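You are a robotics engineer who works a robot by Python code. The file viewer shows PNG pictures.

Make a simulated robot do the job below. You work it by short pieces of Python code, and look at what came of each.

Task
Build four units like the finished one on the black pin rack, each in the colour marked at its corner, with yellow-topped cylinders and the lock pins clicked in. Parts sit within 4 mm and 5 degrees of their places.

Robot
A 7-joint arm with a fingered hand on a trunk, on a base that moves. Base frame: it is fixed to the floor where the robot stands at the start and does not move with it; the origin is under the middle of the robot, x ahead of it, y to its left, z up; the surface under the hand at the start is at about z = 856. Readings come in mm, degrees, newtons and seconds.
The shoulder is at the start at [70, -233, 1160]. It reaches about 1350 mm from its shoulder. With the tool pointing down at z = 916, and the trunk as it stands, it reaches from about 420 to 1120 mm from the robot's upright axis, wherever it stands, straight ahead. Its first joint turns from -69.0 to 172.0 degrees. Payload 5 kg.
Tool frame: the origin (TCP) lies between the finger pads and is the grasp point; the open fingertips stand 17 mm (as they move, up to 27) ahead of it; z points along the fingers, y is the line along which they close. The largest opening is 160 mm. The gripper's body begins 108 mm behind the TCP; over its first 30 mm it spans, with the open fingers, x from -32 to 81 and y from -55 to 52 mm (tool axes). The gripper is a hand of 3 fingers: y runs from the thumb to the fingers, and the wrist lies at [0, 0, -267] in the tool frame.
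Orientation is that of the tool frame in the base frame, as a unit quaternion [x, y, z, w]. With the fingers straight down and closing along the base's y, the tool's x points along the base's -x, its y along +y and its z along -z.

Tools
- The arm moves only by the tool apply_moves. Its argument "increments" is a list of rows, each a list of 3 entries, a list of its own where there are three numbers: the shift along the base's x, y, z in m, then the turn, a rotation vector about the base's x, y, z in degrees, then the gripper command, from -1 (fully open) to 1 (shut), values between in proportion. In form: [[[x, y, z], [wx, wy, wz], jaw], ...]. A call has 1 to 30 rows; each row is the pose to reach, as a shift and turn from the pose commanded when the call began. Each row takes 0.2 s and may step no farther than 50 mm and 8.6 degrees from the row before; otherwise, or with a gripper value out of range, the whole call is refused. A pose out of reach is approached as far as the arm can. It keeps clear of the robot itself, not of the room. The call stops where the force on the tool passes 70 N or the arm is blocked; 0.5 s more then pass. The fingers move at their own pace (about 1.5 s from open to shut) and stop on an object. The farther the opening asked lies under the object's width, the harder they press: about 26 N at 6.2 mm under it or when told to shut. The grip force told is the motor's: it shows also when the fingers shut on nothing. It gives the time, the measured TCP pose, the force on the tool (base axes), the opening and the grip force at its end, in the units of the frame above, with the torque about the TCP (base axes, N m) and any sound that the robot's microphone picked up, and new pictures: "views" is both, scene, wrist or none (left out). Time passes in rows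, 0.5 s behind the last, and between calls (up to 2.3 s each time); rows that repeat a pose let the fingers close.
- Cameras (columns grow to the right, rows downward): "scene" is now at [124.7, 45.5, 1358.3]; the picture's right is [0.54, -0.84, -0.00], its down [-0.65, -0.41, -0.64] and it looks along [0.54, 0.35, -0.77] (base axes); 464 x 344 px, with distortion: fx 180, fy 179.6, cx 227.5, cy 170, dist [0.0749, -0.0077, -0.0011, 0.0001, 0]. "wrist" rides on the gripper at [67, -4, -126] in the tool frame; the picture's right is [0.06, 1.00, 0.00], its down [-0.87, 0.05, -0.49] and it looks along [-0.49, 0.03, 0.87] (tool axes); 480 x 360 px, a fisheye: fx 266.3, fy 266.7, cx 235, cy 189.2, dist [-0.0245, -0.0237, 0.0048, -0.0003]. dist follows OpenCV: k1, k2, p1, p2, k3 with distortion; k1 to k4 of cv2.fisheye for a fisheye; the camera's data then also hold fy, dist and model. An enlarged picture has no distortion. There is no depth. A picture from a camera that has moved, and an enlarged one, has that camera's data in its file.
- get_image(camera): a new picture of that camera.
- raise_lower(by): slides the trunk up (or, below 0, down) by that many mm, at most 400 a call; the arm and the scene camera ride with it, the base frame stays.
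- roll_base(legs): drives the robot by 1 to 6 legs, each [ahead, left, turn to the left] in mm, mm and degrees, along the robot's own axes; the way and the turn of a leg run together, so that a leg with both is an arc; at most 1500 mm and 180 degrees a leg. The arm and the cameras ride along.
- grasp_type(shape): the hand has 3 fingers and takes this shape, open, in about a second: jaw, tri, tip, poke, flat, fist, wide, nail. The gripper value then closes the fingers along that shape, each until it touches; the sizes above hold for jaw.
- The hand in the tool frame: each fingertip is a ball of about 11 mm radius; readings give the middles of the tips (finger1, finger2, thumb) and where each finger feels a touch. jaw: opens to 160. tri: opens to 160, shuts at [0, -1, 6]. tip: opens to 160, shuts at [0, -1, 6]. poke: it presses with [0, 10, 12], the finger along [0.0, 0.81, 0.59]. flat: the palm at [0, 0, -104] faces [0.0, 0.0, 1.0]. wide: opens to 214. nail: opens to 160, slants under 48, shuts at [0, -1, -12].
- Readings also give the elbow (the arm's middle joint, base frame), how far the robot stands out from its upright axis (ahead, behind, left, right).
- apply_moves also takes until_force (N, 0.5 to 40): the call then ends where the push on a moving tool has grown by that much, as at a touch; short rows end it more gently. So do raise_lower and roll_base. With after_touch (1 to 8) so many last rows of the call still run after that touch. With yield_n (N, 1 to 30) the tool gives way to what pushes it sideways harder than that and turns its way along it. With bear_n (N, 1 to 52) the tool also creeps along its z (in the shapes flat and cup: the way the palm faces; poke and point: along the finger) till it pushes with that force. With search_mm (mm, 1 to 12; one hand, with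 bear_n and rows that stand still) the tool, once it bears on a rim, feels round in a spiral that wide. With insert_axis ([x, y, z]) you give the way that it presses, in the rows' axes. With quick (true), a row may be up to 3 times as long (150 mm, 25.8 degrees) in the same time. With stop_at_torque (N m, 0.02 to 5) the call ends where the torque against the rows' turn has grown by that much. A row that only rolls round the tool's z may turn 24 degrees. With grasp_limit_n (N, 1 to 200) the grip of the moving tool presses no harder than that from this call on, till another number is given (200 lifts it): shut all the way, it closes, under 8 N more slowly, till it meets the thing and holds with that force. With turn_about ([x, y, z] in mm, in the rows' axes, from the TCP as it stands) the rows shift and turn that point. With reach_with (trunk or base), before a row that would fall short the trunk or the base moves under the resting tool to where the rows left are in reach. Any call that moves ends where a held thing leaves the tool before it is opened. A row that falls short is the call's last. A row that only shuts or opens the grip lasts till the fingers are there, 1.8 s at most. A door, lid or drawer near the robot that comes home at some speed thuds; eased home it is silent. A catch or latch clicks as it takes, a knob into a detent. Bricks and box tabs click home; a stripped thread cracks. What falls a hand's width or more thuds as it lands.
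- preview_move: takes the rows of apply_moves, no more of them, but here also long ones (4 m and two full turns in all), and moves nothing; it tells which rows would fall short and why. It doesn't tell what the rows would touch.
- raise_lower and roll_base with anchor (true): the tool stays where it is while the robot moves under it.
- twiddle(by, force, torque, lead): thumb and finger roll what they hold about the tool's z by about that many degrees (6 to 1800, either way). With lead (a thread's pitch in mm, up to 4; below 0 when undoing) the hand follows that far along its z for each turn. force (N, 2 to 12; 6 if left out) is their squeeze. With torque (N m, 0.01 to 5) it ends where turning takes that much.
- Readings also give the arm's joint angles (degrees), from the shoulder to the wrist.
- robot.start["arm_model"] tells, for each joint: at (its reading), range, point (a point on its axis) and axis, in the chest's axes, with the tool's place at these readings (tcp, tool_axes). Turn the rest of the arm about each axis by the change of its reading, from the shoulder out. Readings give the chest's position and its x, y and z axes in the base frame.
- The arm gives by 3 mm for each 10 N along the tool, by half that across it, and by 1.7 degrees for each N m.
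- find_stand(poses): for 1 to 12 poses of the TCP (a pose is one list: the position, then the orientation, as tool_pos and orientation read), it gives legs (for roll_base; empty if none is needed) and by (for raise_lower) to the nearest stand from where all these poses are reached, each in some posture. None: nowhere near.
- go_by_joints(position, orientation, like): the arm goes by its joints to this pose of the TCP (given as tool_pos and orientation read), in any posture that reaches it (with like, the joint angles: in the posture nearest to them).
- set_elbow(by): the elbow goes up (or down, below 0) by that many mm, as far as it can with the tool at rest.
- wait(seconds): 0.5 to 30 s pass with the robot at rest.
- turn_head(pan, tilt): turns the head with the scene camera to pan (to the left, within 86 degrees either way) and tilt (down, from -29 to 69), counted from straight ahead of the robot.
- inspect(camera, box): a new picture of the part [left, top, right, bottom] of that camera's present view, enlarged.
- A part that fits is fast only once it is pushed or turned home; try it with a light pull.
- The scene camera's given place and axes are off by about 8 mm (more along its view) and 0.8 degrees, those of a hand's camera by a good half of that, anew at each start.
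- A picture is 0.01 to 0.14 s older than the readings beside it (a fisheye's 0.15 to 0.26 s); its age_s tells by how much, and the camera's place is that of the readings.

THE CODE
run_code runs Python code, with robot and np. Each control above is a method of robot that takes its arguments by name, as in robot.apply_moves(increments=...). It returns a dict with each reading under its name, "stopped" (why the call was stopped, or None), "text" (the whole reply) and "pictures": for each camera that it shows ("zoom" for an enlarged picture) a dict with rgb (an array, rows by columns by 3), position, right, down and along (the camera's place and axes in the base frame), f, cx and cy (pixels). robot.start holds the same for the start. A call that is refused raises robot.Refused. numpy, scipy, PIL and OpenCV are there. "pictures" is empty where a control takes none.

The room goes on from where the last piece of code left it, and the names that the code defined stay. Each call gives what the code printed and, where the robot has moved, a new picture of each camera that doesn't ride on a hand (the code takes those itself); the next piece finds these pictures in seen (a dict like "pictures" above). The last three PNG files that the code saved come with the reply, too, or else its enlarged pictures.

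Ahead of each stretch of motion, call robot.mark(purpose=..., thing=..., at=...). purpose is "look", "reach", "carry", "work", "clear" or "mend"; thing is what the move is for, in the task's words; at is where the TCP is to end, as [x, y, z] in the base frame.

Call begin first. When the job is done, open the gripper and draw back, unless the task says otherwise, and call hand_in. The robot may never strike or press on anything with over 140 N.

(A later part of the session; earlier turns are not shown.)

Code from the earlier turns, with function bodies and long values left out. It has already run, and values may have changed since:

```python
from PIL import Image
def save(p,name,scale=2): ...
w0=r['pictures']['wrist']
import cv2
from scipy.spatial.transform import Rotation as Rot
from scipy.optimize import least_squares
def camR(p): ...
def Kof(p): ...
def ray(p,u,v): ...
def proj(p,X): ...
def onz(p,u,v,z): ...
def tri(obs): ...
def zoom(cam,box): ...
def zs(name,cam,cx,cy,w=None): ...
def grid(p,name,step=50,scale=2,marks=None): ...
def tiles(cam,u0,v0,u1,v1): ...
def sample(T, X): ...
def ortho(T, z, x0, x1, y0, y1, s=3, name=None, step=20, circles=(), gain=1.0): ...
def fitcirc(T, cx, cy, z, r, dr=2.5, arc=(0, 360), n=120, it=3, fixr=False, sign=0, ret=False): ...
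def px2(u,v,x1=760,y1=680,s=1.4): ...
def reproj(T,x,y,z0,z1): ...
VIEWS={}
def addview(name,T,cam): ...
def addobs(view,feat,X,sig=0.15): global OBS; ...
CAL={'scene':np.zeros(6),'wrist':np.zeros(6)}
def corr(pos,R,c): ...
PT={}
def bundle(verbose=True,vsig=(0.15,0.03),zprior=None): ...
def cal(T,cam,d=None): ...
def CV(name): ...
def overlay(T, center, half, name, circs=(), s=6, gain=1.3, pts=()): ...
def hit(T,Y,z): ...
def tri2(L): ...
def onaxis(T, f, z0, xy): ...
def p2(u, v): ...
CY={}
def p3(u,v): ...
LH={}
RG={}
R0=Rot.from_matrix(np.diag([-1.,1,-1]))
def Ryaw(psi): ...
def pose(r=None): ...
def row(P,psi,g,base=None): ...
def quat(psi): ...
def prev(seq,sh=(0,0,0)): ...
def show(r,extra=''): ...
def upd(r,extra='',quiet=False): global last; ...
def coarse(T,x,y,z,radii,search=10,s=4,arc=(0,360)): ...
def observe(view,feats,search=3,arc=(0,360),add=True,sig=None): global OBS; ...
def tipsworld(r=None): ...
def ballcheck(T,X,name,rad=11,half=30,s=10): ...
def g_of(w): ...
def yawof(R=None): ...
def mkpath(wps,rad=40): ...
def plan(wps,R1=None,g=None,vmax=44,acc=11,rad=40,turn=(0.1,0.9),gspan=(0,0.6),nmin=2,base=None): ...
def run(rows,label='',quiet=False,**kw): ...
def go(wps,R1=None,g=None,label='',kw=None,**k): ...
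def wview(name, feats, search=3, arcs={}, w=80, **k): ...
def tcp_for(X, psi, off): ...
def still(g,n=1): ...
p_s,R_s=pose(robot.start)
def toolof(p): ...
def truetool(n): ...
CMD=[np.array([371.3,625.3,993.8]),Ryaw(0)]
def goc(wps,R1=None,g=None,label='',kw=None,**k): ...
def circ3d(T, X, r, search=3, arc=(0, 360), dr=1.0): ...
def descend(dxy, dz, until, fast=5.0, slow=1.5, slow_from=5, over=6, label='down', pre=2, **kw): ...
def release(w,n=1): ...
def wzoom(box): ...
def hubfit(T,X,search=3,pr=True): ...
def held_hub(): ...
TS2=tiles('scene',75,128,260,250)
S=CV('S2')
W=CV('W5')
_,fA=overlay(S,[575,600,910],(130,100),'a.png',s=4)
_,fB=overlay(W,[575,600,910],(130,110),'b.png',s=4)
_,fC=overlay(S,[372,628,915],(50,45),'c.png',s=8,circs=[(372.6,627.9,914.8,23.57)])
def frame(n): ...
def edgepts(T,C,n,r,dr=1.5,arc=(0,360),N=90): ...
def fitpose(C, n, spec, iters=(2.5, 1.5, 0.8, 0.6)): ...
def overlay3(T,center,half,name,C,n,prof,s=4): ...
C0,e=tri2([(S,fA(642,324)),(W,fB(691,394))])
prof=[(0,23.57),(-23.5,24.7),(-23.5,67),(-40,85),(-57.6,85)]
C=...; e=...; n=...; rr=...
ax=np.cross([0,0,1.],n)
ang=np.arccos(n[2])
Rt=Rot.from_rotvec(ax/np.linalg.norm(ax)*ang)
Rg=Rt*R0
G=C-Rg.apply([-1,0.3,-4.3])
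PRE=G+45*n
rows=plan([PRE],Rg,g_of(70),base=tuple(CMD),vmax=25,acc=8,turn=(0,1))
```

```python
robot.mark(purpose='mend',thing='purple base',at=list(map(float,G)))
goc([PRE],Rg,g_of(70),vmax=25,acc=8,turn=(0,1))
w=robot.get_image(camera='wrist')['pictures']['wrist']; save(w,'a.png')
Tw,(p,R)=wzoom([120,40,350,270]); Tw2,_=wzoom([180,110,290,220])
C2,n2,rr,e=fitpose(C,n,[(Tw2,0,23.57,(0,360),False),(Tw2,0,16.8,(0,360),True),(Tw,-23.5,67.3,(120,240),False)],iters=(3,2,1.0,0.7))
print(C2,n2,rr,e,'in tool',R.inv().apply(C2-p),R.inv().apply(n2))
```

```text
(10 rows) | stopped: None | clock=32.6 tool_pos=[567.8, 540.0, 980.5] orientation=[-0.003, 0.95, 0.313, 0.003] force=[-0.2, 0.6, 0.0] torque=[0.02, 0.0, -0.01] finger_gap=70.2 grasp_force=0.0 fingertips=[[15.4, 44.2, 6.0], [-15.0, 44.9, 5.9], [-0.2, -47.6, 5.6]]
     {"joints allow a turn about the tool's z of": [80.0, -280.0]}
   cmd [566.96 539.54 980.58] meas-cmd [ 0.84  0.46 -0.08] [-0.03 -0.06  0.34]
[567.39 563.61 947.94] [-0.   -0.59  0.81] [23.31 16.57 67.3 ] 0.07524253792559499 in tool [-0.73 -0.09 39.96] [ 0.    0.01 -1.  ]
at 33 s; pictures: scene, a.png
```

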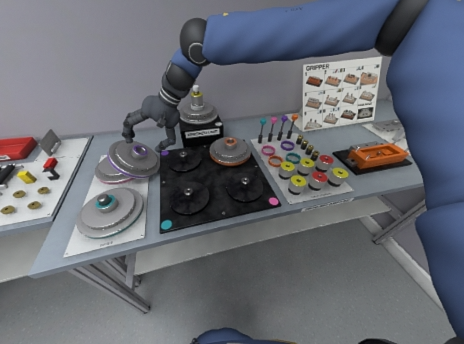

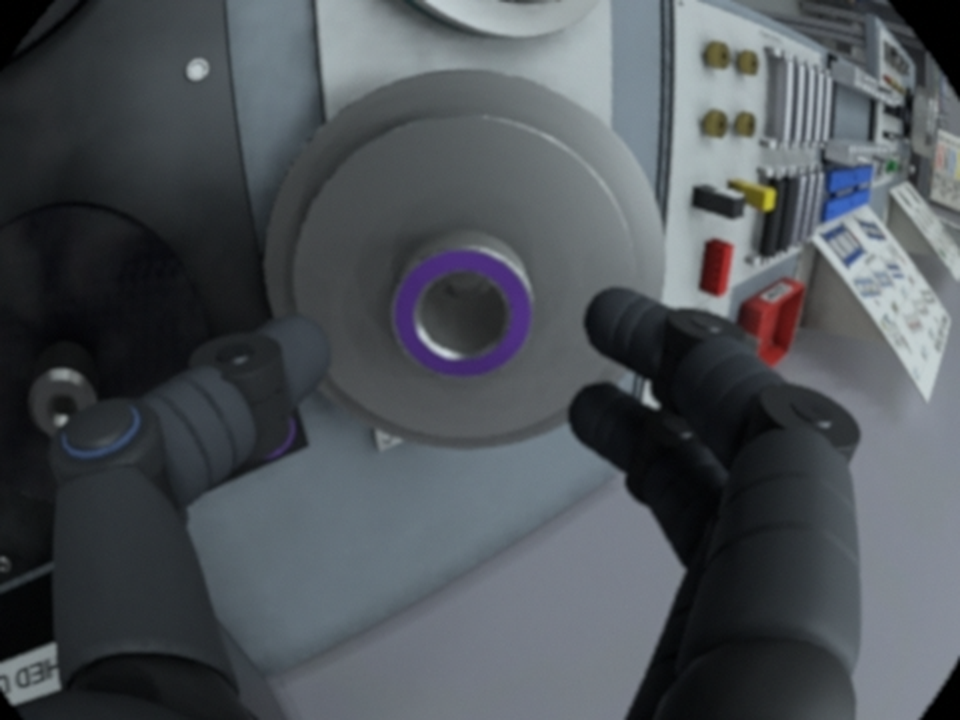

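```python
goc([CMD[0]+Rg.apply([0.2,-0.3,44.0])],None,g_of(64),acc=6)
r=run(still(1.0),'shut')
w=robot.get_image(camera='wrist')['pictures']['wrist']; save(w,'a.png')
def held_pose():
    Tw,(p,R)=wzoom([100,20,365,285]); Tw2,_=wzoom([180,135,285,240])
    C2,n2,rr,e=fitpose(p+R.apply([-1,0.3,-4]),R.apply([0,0,-1.]),[(Tw2,0,23.45,(0,360),False),(Tw2,0,16.7,(0,360),True),(Tw,-23.5,67.3,(110,250),False)],iters=(3,2,1.0,0.7))
    o=R.inv().apply(C2-p); a=R.inv().apply(n2); print('  hub in tool',o,'tilt deg',np.degrees(a[:2]),rr,round(e,2)); return o,a
o,a=held_pose()
```

```text
(6 rows) | stopped: None | clock=34.1 tool_pos=[568.1, 565.1, 943.4] orientation=[-0.003, 0.95, 0.313, 0.003] force=[-0.2, -0.5, 0.4] torque=[-0.01, 0.01, 0.03] finger_gap=63.4 grasp_force=0.1 fingertips=[[14.9, 40.9, 5.9], [-14.9, 41.6, 5.9], [-0.2, -44.0, 5.4]]
     {"joints allow a turn about the tool's z of": [90.0, -280.0]}
   cmd [567.05 565.47 945.03] meas-cmd [ 1.05 -0.37 -1.63] [-0.03 -0.06  0.34]
shut | stopped: None | clock=35.8 tool_pos=[568.1, 565.5, 943.0] orientation=[-0.003, 0.95, 0.313, 0.003] force=[-0.7, 0.4, 0.2] torque=[-0.01, 0.03, 0.01] finger_gap=41.2 grasp_force=26.4 fingertips=[[14.4, 30.0, 5.7], [-15.6, 31.5, 5.2], [-0.2, -31.3, 4.6]]
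     {'mean force': [-0.2, 0.33, 0.17], 'touch': [[12.4, 23.3, 6.5], [-11.8, 23.7, 6.4], [-0.4, -23.0, 3.5]], "joints allow a turn about the tool's z of": [90.0, -280.0]}
  hub in tool [-0.46  0.33 -5.4 ] tilt deg [0.19 0.73] [23.24 16.57 67.3 ] 0.05
at 36 s; pictures: scene, a.png
```

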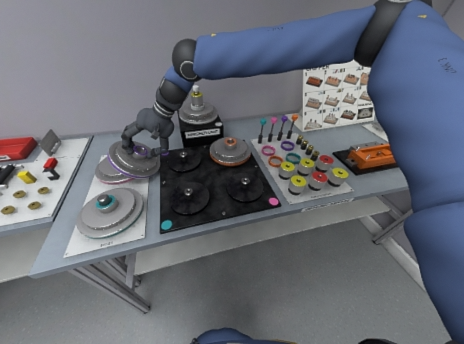

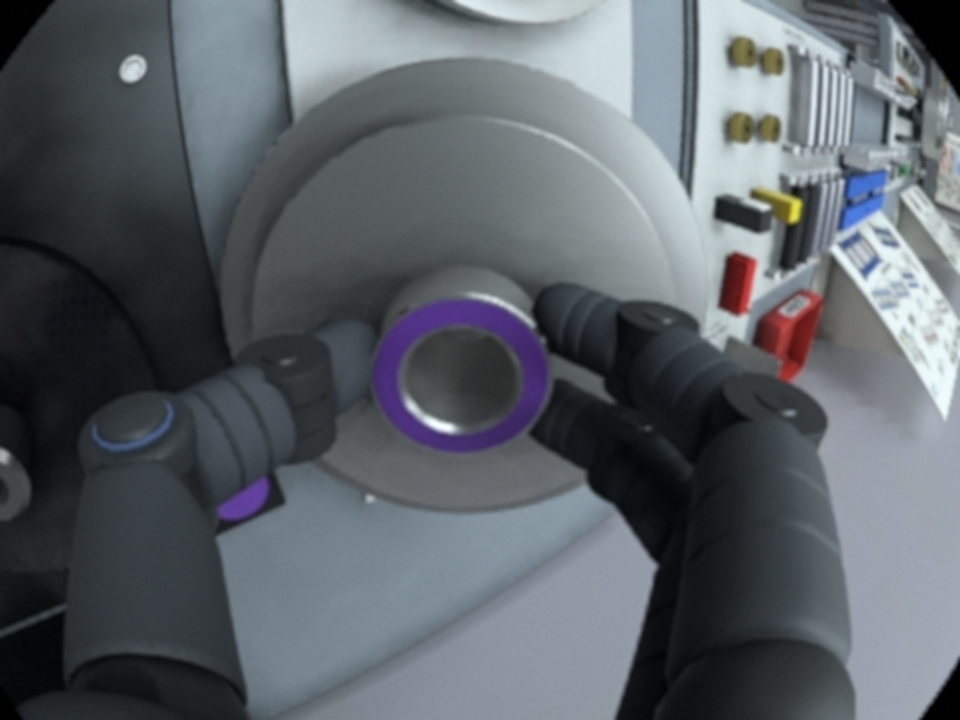

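```python
Pv=np.array([576,646,936.]); rv=(R0*CMD[1].inv()).as_rotvec(degrees=True); print(rv)
N=16; rows=[]
for i in range(1,N+3):
    t=min(i/N,1); s=t*t*(3-2*t)
    P=Pv+Rot.from_rotvec(rv*s,degrees=True).apply(CMD[0]-Pv)
    u=np.clip((i-10)/(N+2-10),0,1); P[2]+=12*u*u*(3-2*u)
    rows.append([list(map(float,(P-CMD[0])/1000)),list(map(float,rv*s)),1.0])
print(P, robot.preview_move(increments=rows)['text'][:60])
r=run(rows,'pivot')
if r['stopped'] is None: CMD[0]=P; CMD[1]=R0
w=robot.get_image(camera='wrist')['pictures']['wrist']; save(w,'a.png')
o,a=held_pose()
```

```text
[-36.5   0.4  -0. ]
[ 567.28  586.66 1003.21] every row is in reach
fingertips at the last pose, as now be
pivot | stopped: None | clock=40.5 tool_pos=[567.9, 586.4, 1003.0] orientation=[-0.001, 1.0, 0.0, 0.001] force=[-0.3, -0.6, -18.7] torque=[-0.04, 0.0, 0.0] finger_gap=38.7 grasp_force=26.2 fingertips=[[15.6, 29.4, 7.0], [-15.6, 31.5, 5.2], [0.4, -32.2, 5.2]]
     {'touch': [[12.1, 22.1, 6.9], [-12.0, 22.2, 5.7], [-0.6, -23.0, 4.7]], "joints allow a turn about the tool's z of": [80.0, -170.0]}
  hub in tool [-1.12 -0.36 -1.64] tilt deg [-0.68  0.11] [23.45 16.72 67.05] 0.02
at 41 s; pictures: scene, a.png
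```

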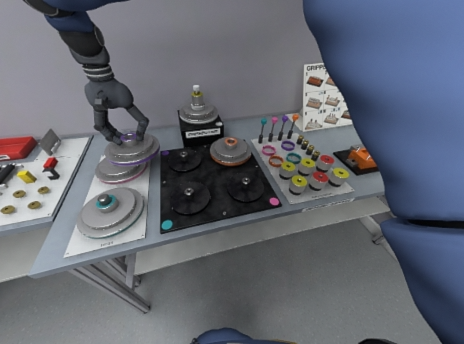

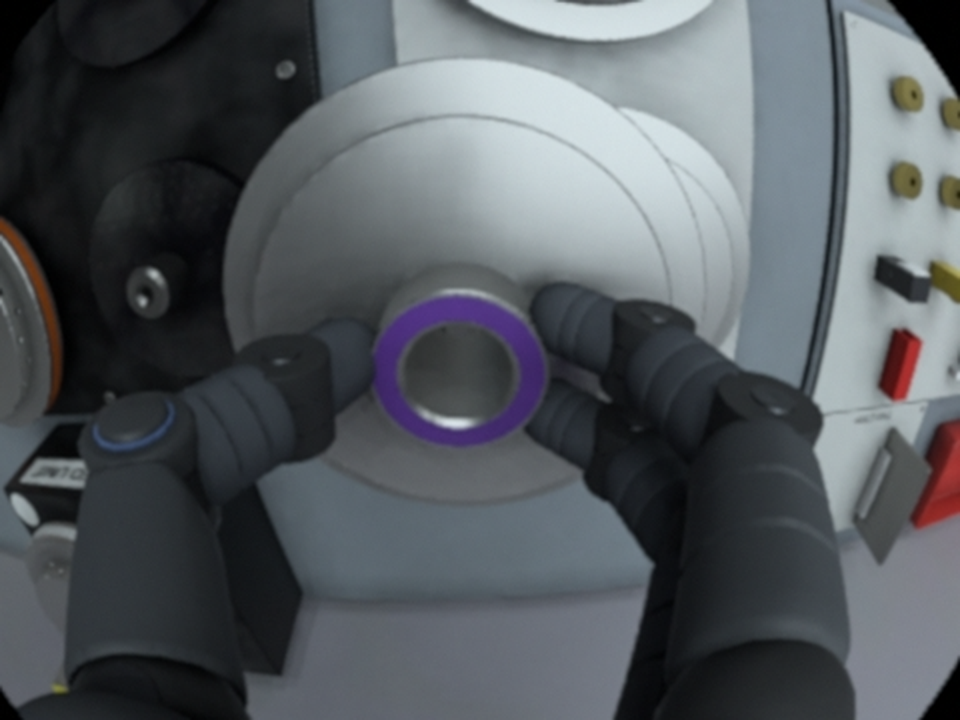

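```python
P=PT['p_purple']; ob=o-57.6*a*0.5; xy=tcp_for(P,0,ob)
robot.mark(purpose='carry',thing='purple base',at=[*map(float,xy),935.0])
goc([[576,500,1003],[xy[0],xy[1]+3,990],[*xy,975]],rad=[60,12],vmax=28,acc=6)
w=robot.get_image(camera='wrist')['pictures']['wrist']; save(w,'a.png')
o,a=held_pose()
```

```text
(11 rows) | stopped: None | clock=44.1 tool_pos=[585.9, 422.8, 973.8] orientation=[-0.001, 1.0, 0.0, 0.001] force=[0.3, 0.0, -18.1] torque=[-0.06, -0.02, 0.01] finger_gap=38.7 grasp_force=26.2 fingertips=[[15.1, 30.0, 7.3], [-15.6, 31.5, 5.2], [0.4, -32.2, 5.2]]
     {'touch': [[12.7, 21.8, 7.5], [-11.7, 23.2, 5.9], [-0.1, -22.6, 5.2]], "joints allow a turn about the tool's z of": [90.0, -280.0]}
   cmd [585.4  422.96 975.  ] meas-cmd [ 0.5  -0.16 -1.2 ] [ 0.   -0.11  0.11]
  hub in tool [-1.16 -0.29 -1.33] tilt deg [-1.01  0.26] [23.45 16.74 67.01] 0.03
at 44 s; pictures: scene, a.png
```

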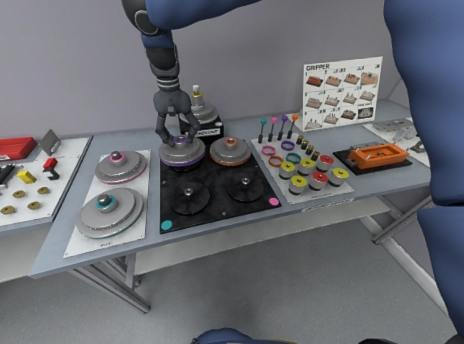

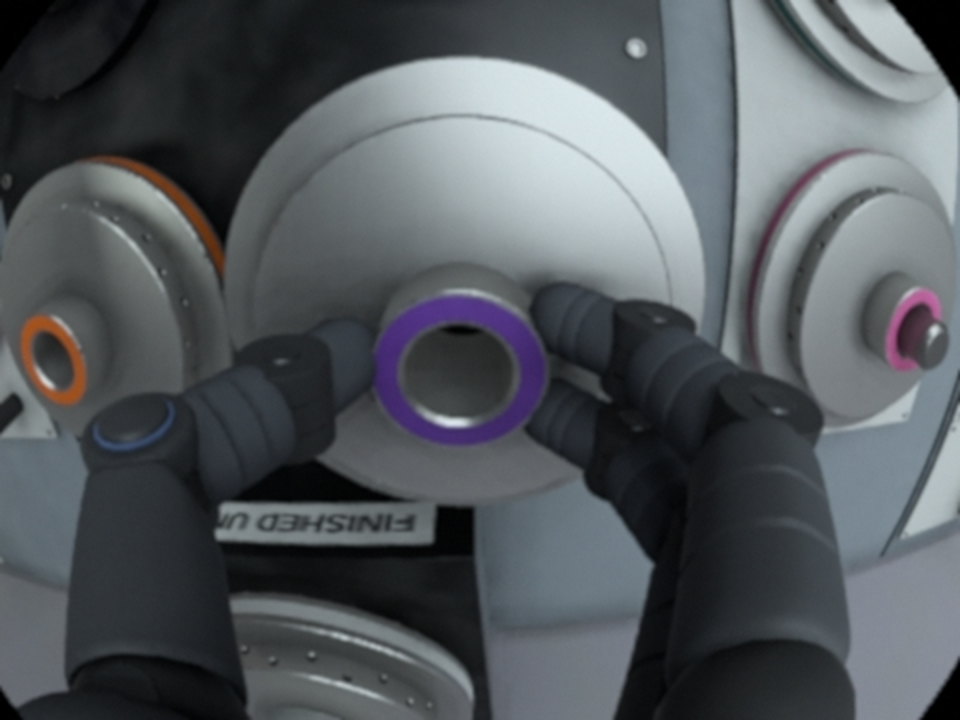

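```python
r=descend([0,0.2],39.9,14)
w=robot.get_image(camera='wrist')['pictures']['wrist']; save(w,'a.png')
o,a=held_pose(); print('hub top z',pose()[0][2]-o[2])
```

```text
down | stopped: stopped in row 15: the force on the tool changed by as much as was asked; the commanded pose now lies on the row's line, as far along as the tool got | clock=47.9 tool_pos=[585.2, 422.8, 934.3] orientation=[-0.001, 1.0, 0.0, 0.002] force=[0.1, -0.8, -15.1] torque=[-0.04, -0.02, -0.01] finger_gap=39.2 grasp_force=26.1 fingertips=[[14.3, 30.0, 6.7], [-15.6, 31.5, 5.2], [0.4, -32.2, 5.2]]
     {'touch': [[12.3, 21.3, 5.7], [-11.8, 23.2, 5.5], [0.4, -22.7, 5.0]], "joints allow a turn about the tool's z of": [80.0, -270.0], 'stopped in row 15': "the force on the tool changed by as much as was asked; the commanded pose now lies on the row's line, as far along as the tool got"}
  hub in tool [-0.38  0.59 -2.8 ] tilt deg [2.13 1.85] [23.45 15.85 67.3 ] 0.08
hub top z 937.0971297270928
at 48 s; pictures: scene, a.png
```

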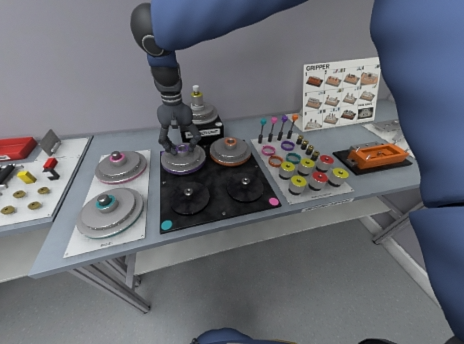

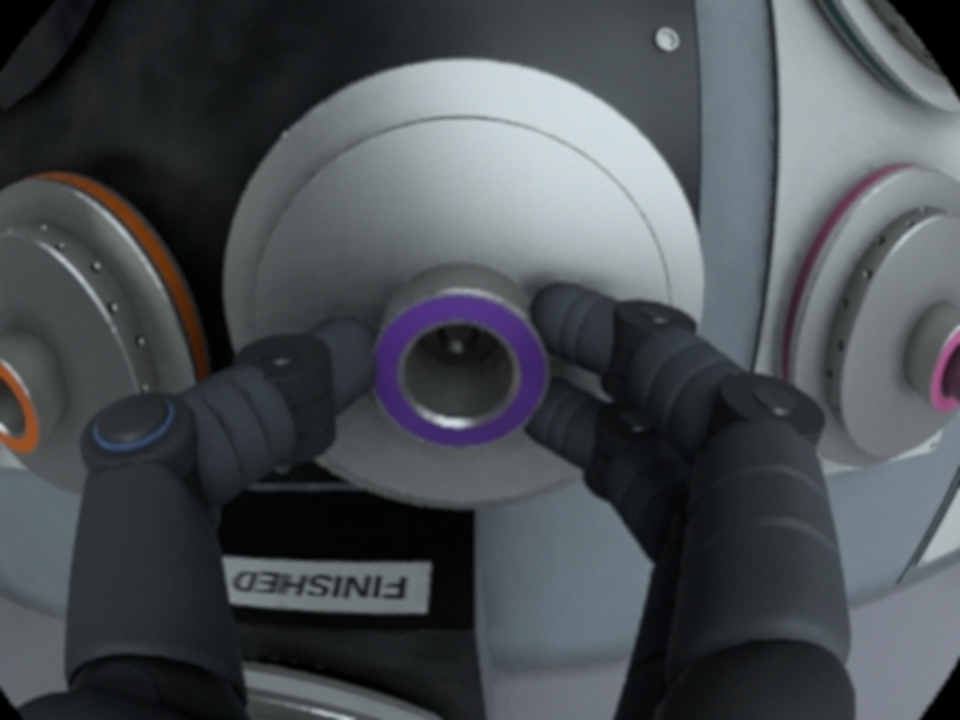

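```python
def sview(name,box,feats,search=3):
    T=tiles('scene',*box); addview(name,T,'scene'); return observe(name,feats,search)
Ts=cal([zoom('scene',[80,128,157,186]),zoom('scene',[68,172,145,230])],'scene')
PINK=fitcirc(Ts[:1],576,657,914.8,23.5,dr=1.5,arc=(90,330)); TEAL=fitcirc(Ts[1:],373,627.6,914.8,23.5,dr=1.5,arc=(90,330)); print(PINK,TEAL)
print(fitcirc(Ts[:1],576,657,935,10.6,dr=2),fitcirc(Ts[1:],373,627.6,935,10.6,dr=2))
robot.mark(purpose='clear',thing='purple base',at=[585.4,423,985.0])
release(68)
xy=tcp_for(PINK,0,(-1,0.3))
robot.mark(purpose='reach',thing='pink base',at=[*map(float,xy),911.0])
goc([[CMD[0][0],CMD[0][1],990],[*xy,990],[*xy,911.3]],0,g_of(66),rad=[35,35],vmax=44,acc=10)
r=run(still(1.0),'shut')
w=robot.get_image(camera='wrist')['pictures']['wrist']; save(w,'a.png')
```

```text
[576.2  657.31  23.44   0.1 ] [372.6  627.05  23.65   0.21]
[577.06 657.08  10.61   0.09] [373.74 627.87  10.62   0.07]
 (13 rows) | stopped: None | clock=52.9 tool_pos=[576.4, 655.8, 909.8] orientation=[-0.001, 1.0, 0.0, 0.002] force=[-0.3, 0.1, -0.9] torque=[0.01, -0.01, 0.02] finger_gap=66.0 grasp_force=0.1 fingertips=[[15.5, 44.4, 7.3], [-14.6, 44.3, 5.8], [-0.4, -46.4, 5.0]]
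     {"joints allow a turn about the tool's z of": [80.0, -120.0]}
   cmd [575.2  657.01 911.3 ] meas-cmd [ 1.2  -1.21 -1.5 ] [ 0.   -0.23  0.11]
shut | stopped: None | clock=55.0 tool_pos=[576.2, 655.3, 908.1] orientation=[-0.001, 1.0, 0.0, 0.002] force=[1.3, -3.6, -0.1] torque=[0.01, -0.03, -0.03] finger_gap=40.5 grasp_force=25.5 fingertips=[[15.5, 30.5, 6.2], [-14.5, 30.9, 6.0], [0.1, -30.7, 4.6]]
     {'mean force': [-0.1, -0.51, -0.03], 'touch': [[11.1, 24.7, 6.2], [-10.0, 25.0, 5.5], [-1.2, -22.2, 5.3]], "joints allow a turn about the tool's z of": [80.0, -120.0]}
at 55 s; pictures: scene, a.png
```

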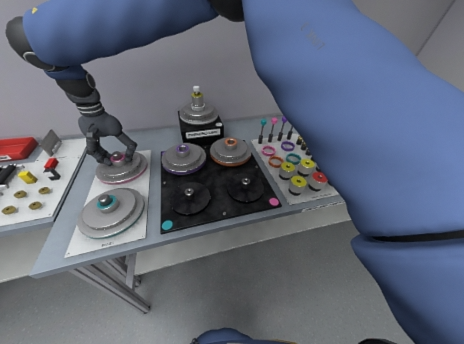

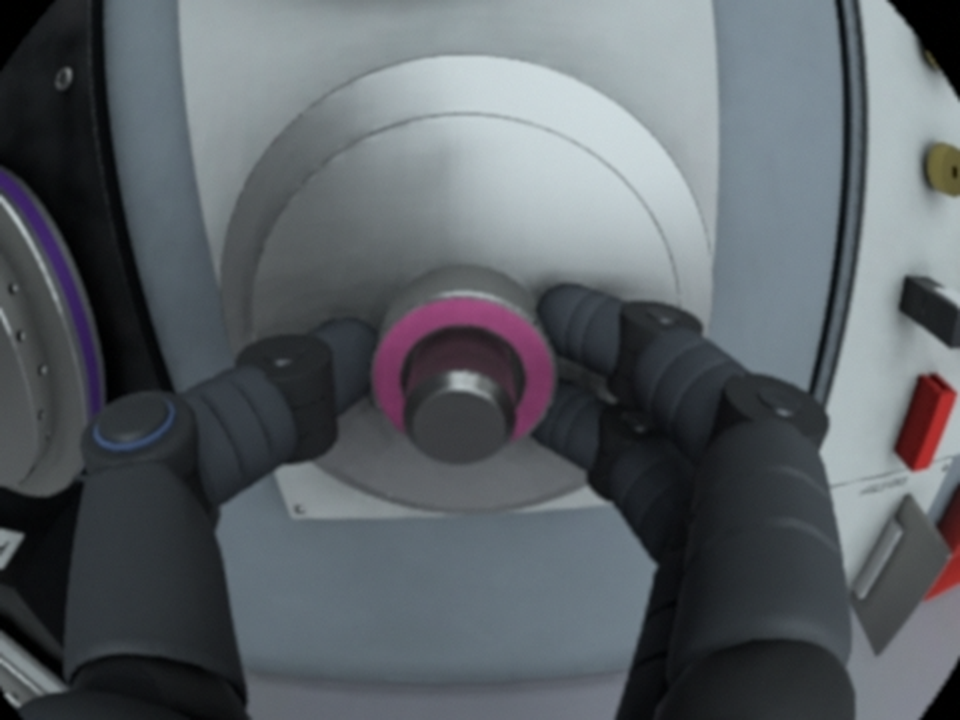

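```python
robot.mark(purpose='carry',thing='pink base',at=[421.0,202.5,933.0])
goc([CMD[0]+[0,0,96]],vmax=16,acc=5)
w=robot.get_image(camera='wrist')['pictures']['wrist']; save(w,'a.png')
def held_pose(g=(-1,0.3,-3)):
    Tw,(p,R)=wzoom([100,20,365,285]); Tw2,_=wzoom([180,135,285,240])
    X=hubfit(Tw2,p+R.apply(g),pr=False)
    C2,n2,rr,e=fitpose(X,R.apply([0,0,-1.]),[(Tw2,0,23.45,(0,360),False),(Tw2,0,16.72,(0,360),False),(Tw,-23.5,67.05,(110,250),False)],iters=(0.8,0.7,0.6))
    o=R.inv().apply(C2-p); a=R.inv().apply(n2); print('  hub in tool',o,'tilt deg',np.degrees(a[:2]),rr,round(e,2)); return o,a
o,a=held_pose()
```

```text
(10 rows) | stopped: None | clock=58.4 tool_pos=[575.0, 657.2, 1005.8] orientation=[-0.001, 1.0, -0.001, 0.001] force=[0.4, 0.1, -18.6] torque=[-0.07, 0.05, -0.01] finger_gap=40.0 grasp_force=25.9 fingertips=[[15.5, 30.5, 6.2], [-14.6, 32.5, 6.2], [0.1, -30.7, 4.6]]
     {'touch': [[11.2, 24.1, 5.7], [-11.3, 24.7, 5.6], [-0.6, -22.5, 5.4]], "joints allow a turn about the tool's z of": [80.0, -110.0]}
   cmd [ 575.2   657.01 1007.3 ] meas-cmd [-0.2   0.19 -1.5 ] [-0.11 -0.11  0.11]
  hub in tool [-0.23  1.24 -4.25] tilt deg [0.11 1.02] [23.45 16.72 67.05] 0.02
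at 58 s; pictures: scene, a.png
```

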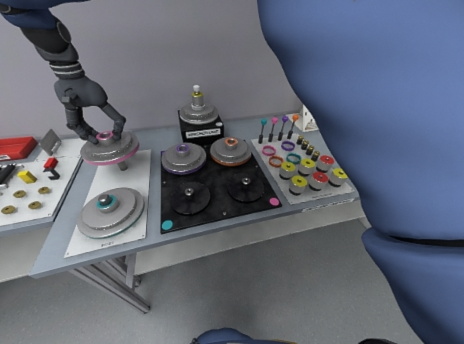

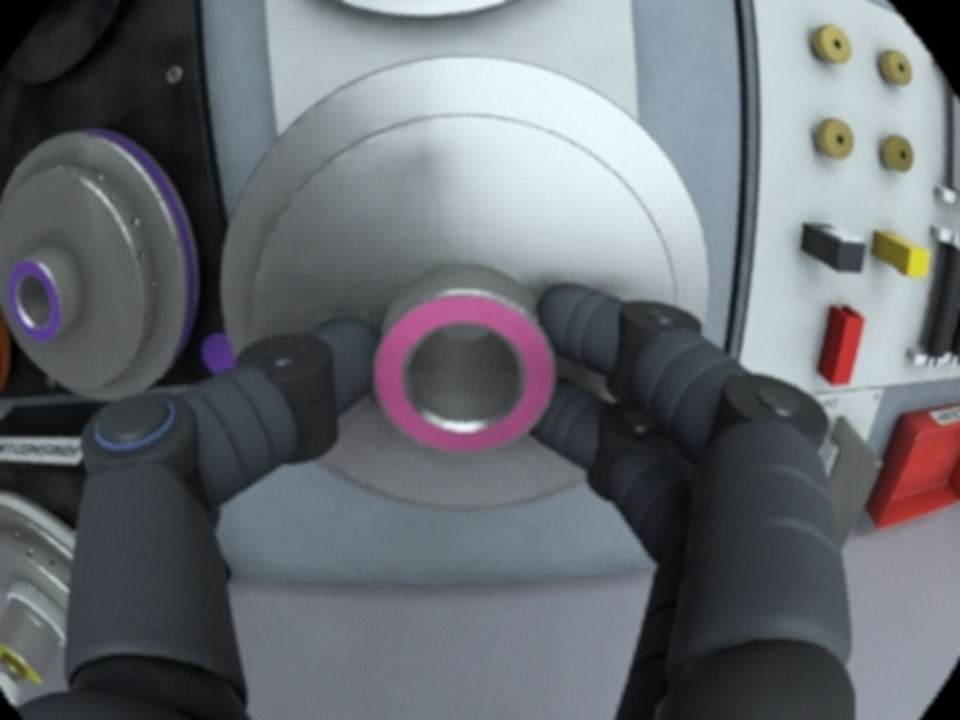

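```python
P=PT['p_pink']; ob=o-57.6*a*0.7; xy=tcp_for(P,0,ob)
goc([[xy[0]+2,xy[1]+6,1007],[*xy,973.5]],rad=[50],vmax=36,acc=7)
w=robot.get_image(camera='wrist')['pictures']['wrist']; save(w,'a.png')
o,a=held_pose()
p,R=pose(); print('bore bottom',p+R.apply(o-57.6*a),'cmd-based',CMD[0]+R0.apply(o-57.6*a),'pin',P)
```

```text
(19 rows) | stopped: None | clock=63.2 tool_pos=[421.9, 203.2, 970.4] orientation=[-0.002, 1.0, 0.0, -0.001] force=[-0.5, 0.1, -18.0] torque=[-0.07, 0.01, 0.01] finger_gap=39.8 grasp_force=26.4 fingertips=[[15.5, 30.5, 6.2], [-14.6, 32.5, 6.2], [0.1, -30.7, 4.6]]
     {'touch': [[11.1, 25.3, 6.1], [-10.4, 25.2, 6.1], [-0.8, -21.6, 5.5]], "joints allow a turn about the tool's z of": [80.0, -260.0]}
   cmd [421.5  202.59 973.5 ] meas-cmd [ 0.4   0.61 -3.1 ] [0.   0.11 0.23]
  hub in tool [-0.65  1.14 -3.51] tilt deg [-0.31  0.93] [23.45 16.75 67.05] 0.08
bore bottom [422.13 203.41 916.32] cmd-based [421.83 202.79 919.42] pin [421.81 203.11 907.23]
at 63 s; pictures: scene, a.png
```

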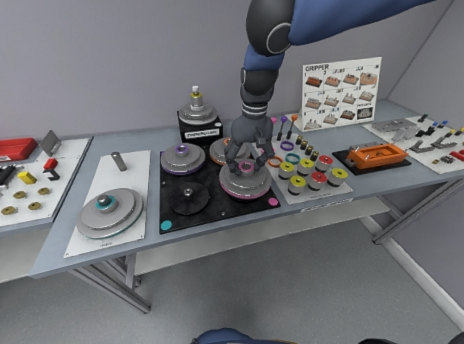

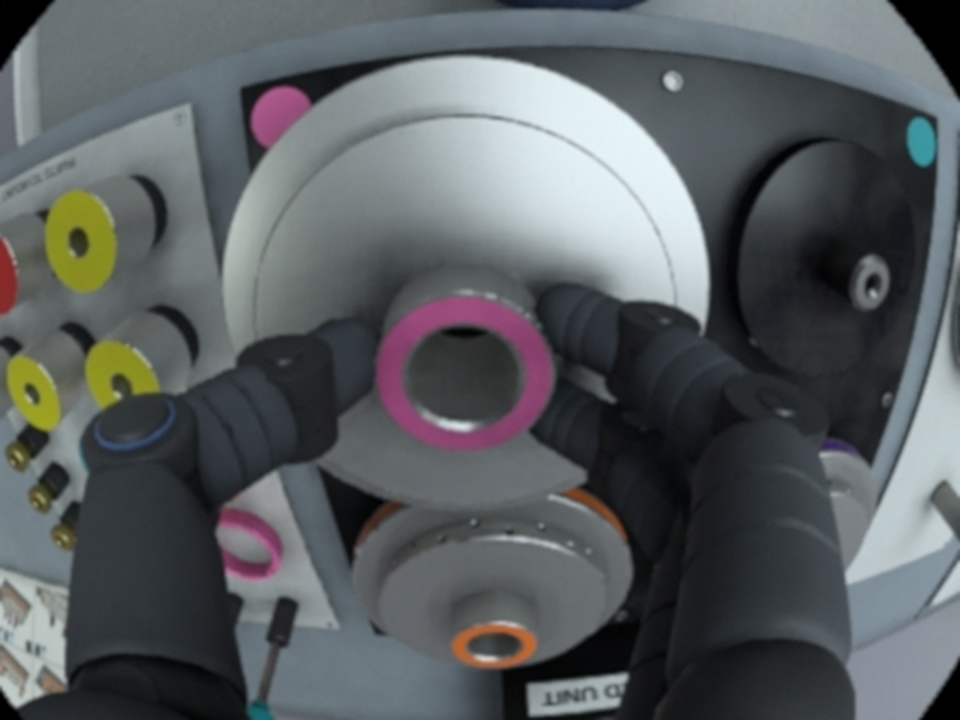

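```python
_=wview('W6',['p_teal','d_teal','sc_near','c_y1','c_y3','t_nl'],4)
bundle(verbose=False,vsig=(0.7,0.1)); print(CAL)
p,R=truetool('W6'); B=p+R.apply(o-57.6*a); print(p,'bore bottom',B,'pin',PT['p_pink'])
CMD[0]=p.copy()
d=PT['p_pink'][:2]-B[:2]
r=descend(d,B[2]-877.7,14)
print('hub top z',pose()[0][2]-o[2])
```

```text
W6 p_teal off [ 0.01 -0.56] r [6.53, 11.82] rms [0.07, 0.04] [-0.03 -0.01]
W6 d_teal off [ 0.34 -0.93] r [15.15] rms [0.09] 
W6 sc_near off [0.42 0.11] r [4.33] rms [0.01] 
W6 c_y1 off [0.07 1.25] r [7.45, 24.43] rms [0.02, 0.02] [-0.02  0.03]
W6 c_y3 off [-0.25  1.49] r [7.45, 24.52] rms [0.02, 0.02] [-0.02  0.04]
W6 t_nl off [0.08 0.79] r [2.69] rms [0.16] 
{'scene': array([ 3.73, -0.88,  6.59, -0.  , -0.84,  0.64]), 'wrist': array([ 4.82, -2.19, -2.3 , -0.18,  0.28,  0.25])}
[420.71 202.24 971.01] bore bottom [420.83 202.64 916.93] pin [421.84 203.14 907.14]
down | stopped: stopped in row 14: the force on the tool changed by as much as was asked; the commanded pose now lies on the row's line, as far along as the tool got | clock=66.8 tool_pos=[421.2, 202.8, 932.7] orientation=[-0.002, 1.0, 0.001, -0.001] force=[-0.3, -3.5, -14.3] torque=[0.01, -0.02, -0.02] finger_gap=39.8 grasp_force=25.7 fingertips=[[15.8, 30.2, 6.7], [-15.1, 30.9, 5.9], [0.1, -30.7, 4.6]]
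     {'touch': [[11.2, 23.3, 6.4], [-11.3, 25.1, 6.2], [-2.1, -23.4, 5.1]], "joints allow a turn about the tool's z of": [80.0, -260.0], 'stopped in row 14': "the force on the tool changed by as much as was asked; the commanded pose now lies on the row's line, as far along as the tool got"}
hub top z 936.2103502270098
at 67 s; pictures: scene, 311_zoom.png, 312_zoom.png, 313_zoom.png
```

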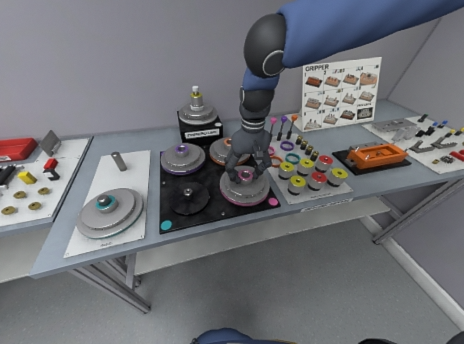

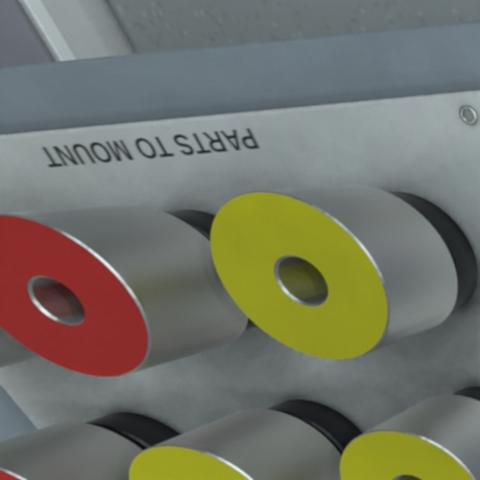

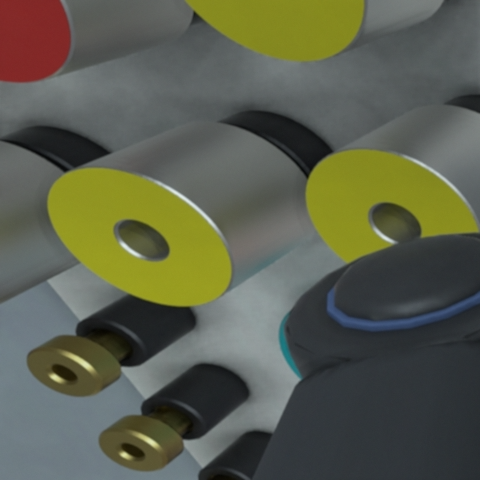

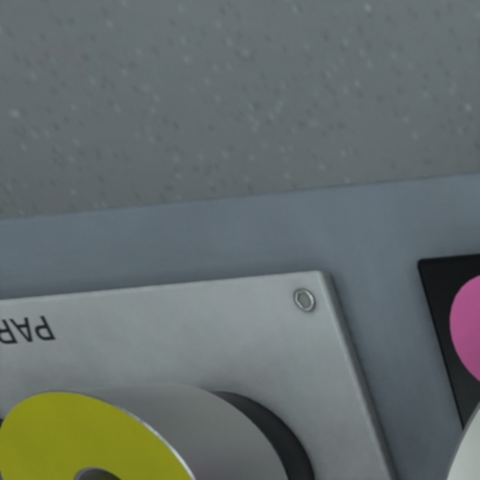

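```python
def sync(k=0.5): CMD[0]=CMD[0]+k*(pose()[0]-CMD[0])
sync()
robot.mark(purpose='clear',thing='pink base',at=[421.5,203,985.0])
release(68)
xy=tcp_for([373.2,627.7],0,(-0.7,0.6))
robot.mark(purpose='reach',thing='teal base',at=[*map(float,xy),911.0])
goc([[CMD[0][0],CMD[0][1],990],[*xy,990],[*xy,911.5]],0,g_of(66),rad=[35,35],vmax=44,acc=10)
r=run(still(1.0),'shut')
w=robot.get_image(camera='wrist')['pictures']['wrist']; save(w,'a.png')
```

```text
(17 rows) | stopped: None | clock=73.1 tool_pos=[372.9, 627.0, 909.8] orientation=[-0.002, 1.0, 0.001, -0.001] force=[0.5, -0.2, 0.3] torque=[0.0, 0.0, 0.03] finger_gap=67.0 grasp_force=0.1 fingertips=[[15.0, 44.1, 6.6], [-14.5, 43.6, 6.7], [-0.3, -46.1, 5.1]]
     {"joints allow a turn about the tool's z of": [60.0, -160.0]}
   cmd [372.5 627.1 911.5] meas-cmd [ 0.4 -0.1 -1.7] [0.11 0.11 0.23]
shut | stopped: None | clock=74.6 tool_pos=[372.7, 626.9, 909.5] orientation=[-0.002, 1.0, 0.001, -0.001] force=[-0.9, -1.7, -0.4] torque=[0.0, -0.02, -0.02] finger_gap=40.9 grasp_force=26.1 fingertips=[[15.0, 30.2, 6.2], [-14.9, 31.5, 5.9], [0.3, -32.6, 4.0]]
     {'mean force': [0.13, -0.11, 0.13], 'touch': [[10.2, 23.7, 6.7], [-11.3, 24.1, 6.4], [-0.4, -23.2, 5.4]], "joints allow a turn about the tool's z of": [60.0, -160.0]}
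at 75 s; pictures: scene, a.png
```

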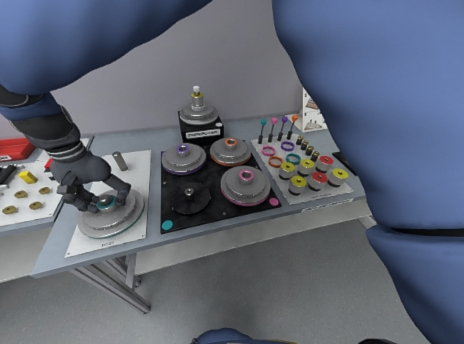

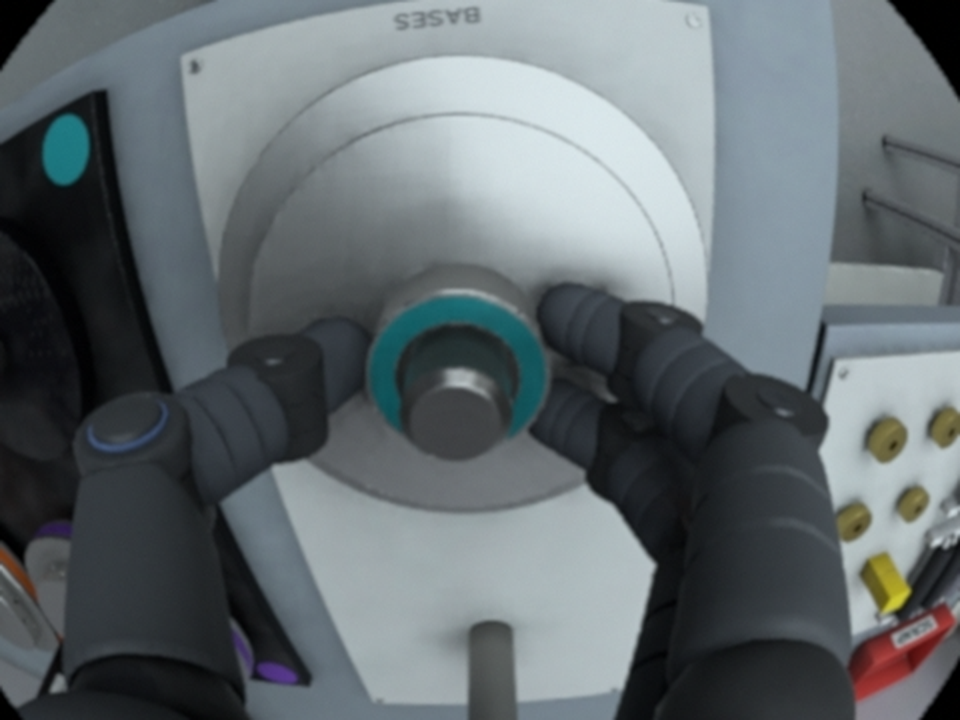

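```python
robot.mark(purpose='carry',thing='teal base',at=[393.5,395.0,932.0])
r=goc([CMD[0]+[0,0,96]],vmax=16,acc=5)
o,a=held_pose(); sync()
if r['stopped'] is None and r['force'][2]<-14 and o[2]<1:
    P=PT['p_teal']; xy=tcp_for(P,0,o-57.6*a*0.7)
    goc([[xy[0],xy[1]+5,1005],[*xy,973.5]],rad=[50],vmax=34,acc=7)
    w=robot.get_image(camera='wrist')['pictures']['wrist']; save(w,'a.png')
    o,a=held_pose()
    p,R=pose(); print('bore bottom',p+R.apply(o-57.6*a),'cmd-based',CMD[0]+R0.apply(o-57.6*a),'pin',P)
```

```text
(10 rows) | stopped: None | clock=77.3 tool_pos=[375.0, 627.8, 1007.7] orientation=[-0.002, 1.0, -0.001, -0.001] force=[0.1, 1.0, -18.2] torque=[-0.06, 0.04, 0.0] finger_gap=38.4 grasp_force=26.0 fingertips=[[15.1, 30.9, 7.1], [-15.1, 30.6, 6.4], [0.4, -30.5, 5.0]]
     {'touch': [[9.8, 24.8, 7.3], [-11.0, 24.9, 6.8], [-0.8, -22.0, 5.5]], "joints allow a turn about the tool's z of": [60.0, -190.0]}
   cmd [ 372.5  627.1 1007.5] meas-cmd [2.5 0.7 0.2] [-0.11  0.11  0.23]
  hub in tool [-0.32  0.76 -3.91] tilt deg [0.51 1.38] [23.45 16.73 67.05] 0.01
 (13 rows) | stopped: None | clock=80.9 tool_pos=[392.9, 396.0, 972.6] orientation=[-0.002, 1.0, 0.001, -0.001] force=[0.6, -1.0, -18.1] torque=[-0.06, 0.0, 0.04] finger_gap=38.6 grasp_force=26.5 fingertips=[[15.1, 30.9, 7.1], [-15.1, 30.6, 6.4], [0.4, -30.5, 5.0]]
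     {'touch': [[9.8, 24.6, 6.6], [-11.4, 24.7, 5.4], [-0.6, -21.7, 4.8]], "joints allow a turn about the tool's z of": [60.0, -290.0]}
   cmd [393.58 395.21 973.5 ] meas-cmd [-0.68  0.79 -0.9 ] [0.11 0.11 0.23]
  hub in tool [-0.55  0.78 -3.5 ] tilt deg [-0.03  1.39] [23.44 16.74 67.05] 0.01
bore bottom [393.32 395.5  918.52] cmd-based [394.1  394.6  919.42] pin [394.26 395.   907.13]
at 81 s; pictures: scene, a.png
```

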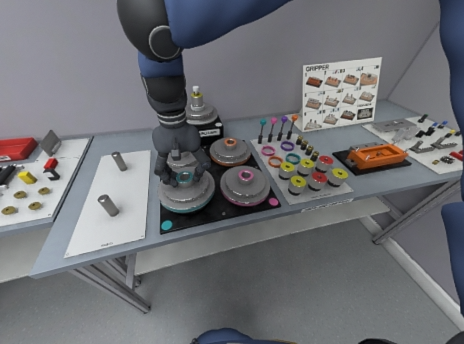

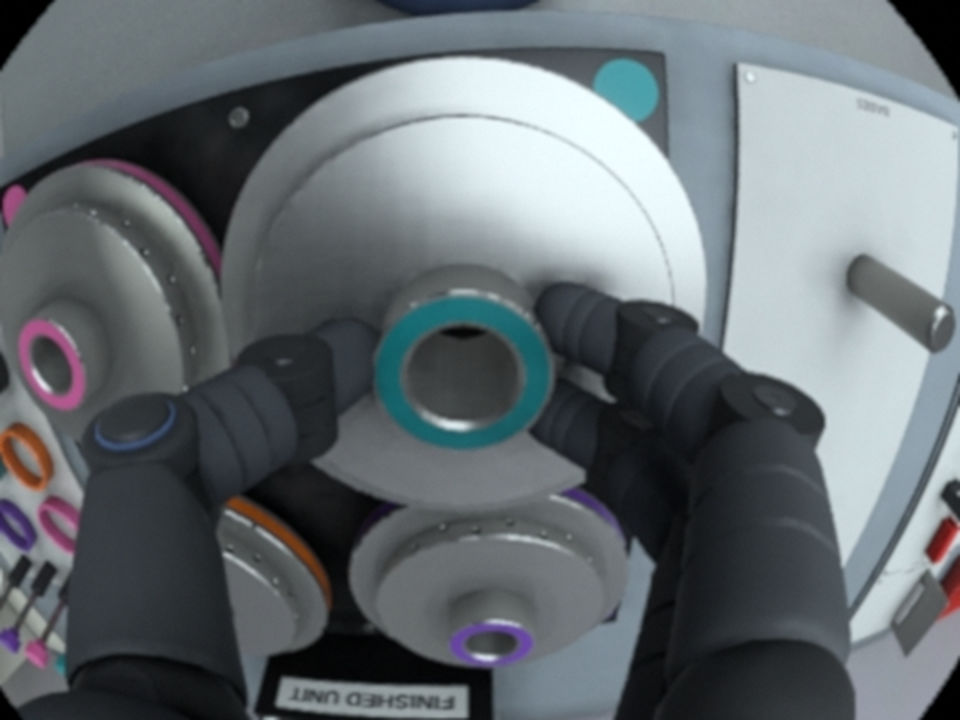

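```python
sync()
r=descend([0.4,0],41.2,14); sync()
print('hub top z',pose()[0][2]-o[2])
Th=[zoom('scene',[140,110,230,200])]
```

```text
down | stopped: stopped in row 15: the force on the tool changed by as much as was asked; the commanded pose now lies on the row's line, as far along as the tool got | clock=84.5 tool_pos=[393.8, 394.5, 932.5] orientation=[-0.003, 1.0, 0.002, -0.001] force=[-0.8, -2.6, -13.9] torque=[0.04, 0.0, -0.01] finger_gap=38.4 grasp_force=26.4 fingertips=[[14.4, 29.2, 7.0], [-14.7, 31.4, 5.5], [0.4, -30.5, 5.0]]
     {'touch': [[9.3, 23.7, 7.3], [-11.3, 24.0, 5.0], [-1.1, -22.8, 4.4]], "joints allow a turn about the tool's z of": [60.0, -290.0], 'stopped in row 15': "the force on the tool changed by as much as was asked; the commanded pose now lies on the row's line, as far along as the tool got"}
hub top z 936.0033415999349
at 84 s; pictures: scene, 330_zoom.png
```

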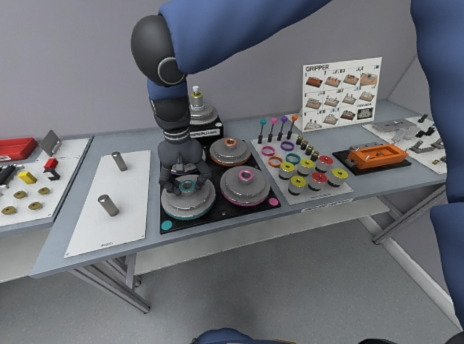

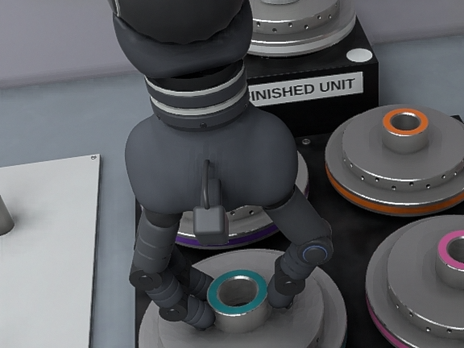

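```python
wc=cal([w0],'wrist')[0]
def tool_on_x(u,v,x):
    d=R_s.inv().apply(ray(wc,u/2,v/2)); c=R_s.inv().apply(wc['position']-p_s); return c+d*(x-c[0])/d[0]
for name,tk,td,fk,fd in [('160',(100,430),(130,353),(833,418),(795,343)),('77',(95,430),(224,360),(828,421),(716,329)),('hub',(130,425),(283,361),(775,400),(658,319)),('shut',(188,415),(362,372),(718,388),(588,312))]:
    print(name,tool_on_x(*tk,13),tool_on_x(*td,12),tool_on_x(*fk,27),tool_on_x(*fd,26))
# re-measure the tray with both scene views
def refit_tray():
    S0=CV('S0');S1=CV('S1')
    ZT=np.mean([PT[k][2] for k in('t_nl','t_fl')])-0.8
    out={}
    def old2new(xy,z):  # old estimate -> new frame through the cylinder points
        A=np.array([[*CYold[k],1] for k in CYold]); B=np.array([PT['c_'+k][:2] for k in CYold]); M=np.linalg.lstsq(A,B,rcond=None)[0]
        return np.array([*xy,1])@M
    return ZT,old2new
CYold=dict(CY)
ZT,o2n=refit_tray(); print('ZT',ZT, {k:PT[k] for k in PT if k[0] in 'cb' and k[1] in '_u'})
S0=CV('S0');S1=CV('S1')
RING={};PIN={}
for k in RG:
    xy=o2n(RG[k],0); z=ZT+14.4
    fs=[]
    for T in (S0,S1):
        x,y=coarse(T,*xy,z,[30,26.2],3,arc=(-90,90)); f=fitcirc(T,x,y,z,30,dr=1,arc=(-90,90)); fs.append(f)
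    RING[k]=(fs[0][:2]+fs[1][:2])/2; print('ring',k,xy,fs[0],fs[1],tri2([(S0,[*fs[0][:2],z]),(S1,[*fs[1][:2],z])]))
for k in LH:
    xy=o2n(LH[k][:2],0); z=ZT+118; fs=[]
    for T,arc in ((S0,(-90,90)),(S1,(-115,65))):
        x,y=coarse(T,*xy,z,[11.8],3,arc=arc); f=fitcirc(T,x,y,z,11.8,dr=1,arc=arc); fs.append(f)
    X,e=tri2([(S0,[*fs[0][:2],z]),(S1,[*fs[1][:2],z])]); PIN[k]=xy; print('pin',k,xy,fs[0],fs[1],X,e)
```

```text
160 [ 13.   -72.6  -57.25] [ 12.   -87.09 -22.51] [ 27.   70.2 -58.5] [ 26.    83.44 -21.64]
77 [ 13.   -73.92 -57.5 ] [ 12.   -56.99 -23.36] [ 27.    68.01 -59.62] [ 26.    60.36 -18.52]
hub [ 13.   -66.04 -54.24] [ 12.   -41.75 -22.17] [ 27.    58.38 -52.91] [ 26.    45.53 -15.99]
shut [ 13.   -54.19 -48.63] [ 12.   -22.   -25.12] [ 27.    46.76 -49.71] [ 26.    28.19 -15.67]
ZT 856.9956270169716 {'b_fr': array([684.6 , 582.89, 857.82]), 'b_nr': array([283.76, 525.36, 858.04]), 'c_r1': array([410.19, -53.88, 910.27]), 'c_y1': array([398.87,  25.26, 910.26]), 'c_y3': array([484.4 , -43.25, 910.26]), 'bu_b1': array([ 555.83, -118.83,  896.22]), 'bu_b2': array([ 595.38, -113.14,  896.22]), 'bu_b3': array([ 634.95, -107.41,  896.22]), 'bu_b4': array([ 674.49, -101.72,  896.22]), 'c_y2': array([473.04,  35.88, 910.26]), 'c_y4': array([ 421.6 , -133.04,  910.27]), 'c_r2': array([ 495.7 , -122.47,  910.26])}
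ring pink [628.47  57.53] [626.95  57.84  29.92   0.08] [627.34  57.54  29.84   0.1 ] (array([626.51,  57.85, 871.94]), [0.09, 0.09])
ring purple [654.97 -40.19] [653.21 -39.36  29.91   0.02] [653.89 -39.93  29.71   0.17] (array([652.36, -39.17, 872.38]), [0.16, 0.16])
ring orange [553.78  47.01] [552.66  47.2   29.89   0.08] [553.1   46.91  29.8    0.1 ] (array([552.32,  47.23, 871.95]), [0.12, 0.12])
ring teal [565.35 -32.54] [563.9  -31.96  29.95   0.01] [564.44 -32.42  29.87   0.12] (array([563.31, -31.8 , 872.24]), [0.13, 0.13])
pin teal [701.59  77.93] [699.87  78.44  11.92   0.08] [700.48  78.05  11.74   0.15] [699.28  78.43 975.53] [0.12, 0.12]
pin pink [708.76  28.35] [707.44  29.19  11.78   0.09] [707.39  28.65  11.99   0.11] [706.14  29.21 975.77] [0.07, 0.07]
pin purple [715.97 -21.32] [714.09 -20.55  11.99   0.08] [714.63 -20.97  11.94   0.11] [713.46 -20.45 975.53] [0.11, 0.11]
pin orange [723.25 -70.99] [721.4  -70.03  12.01   0.1 ] [721.99 -70.65  11.83   0.13] [720.36 -69.8  975.78] [0.1, 0.1]
at 84 s; pictures: none, as the robot has not moved
```

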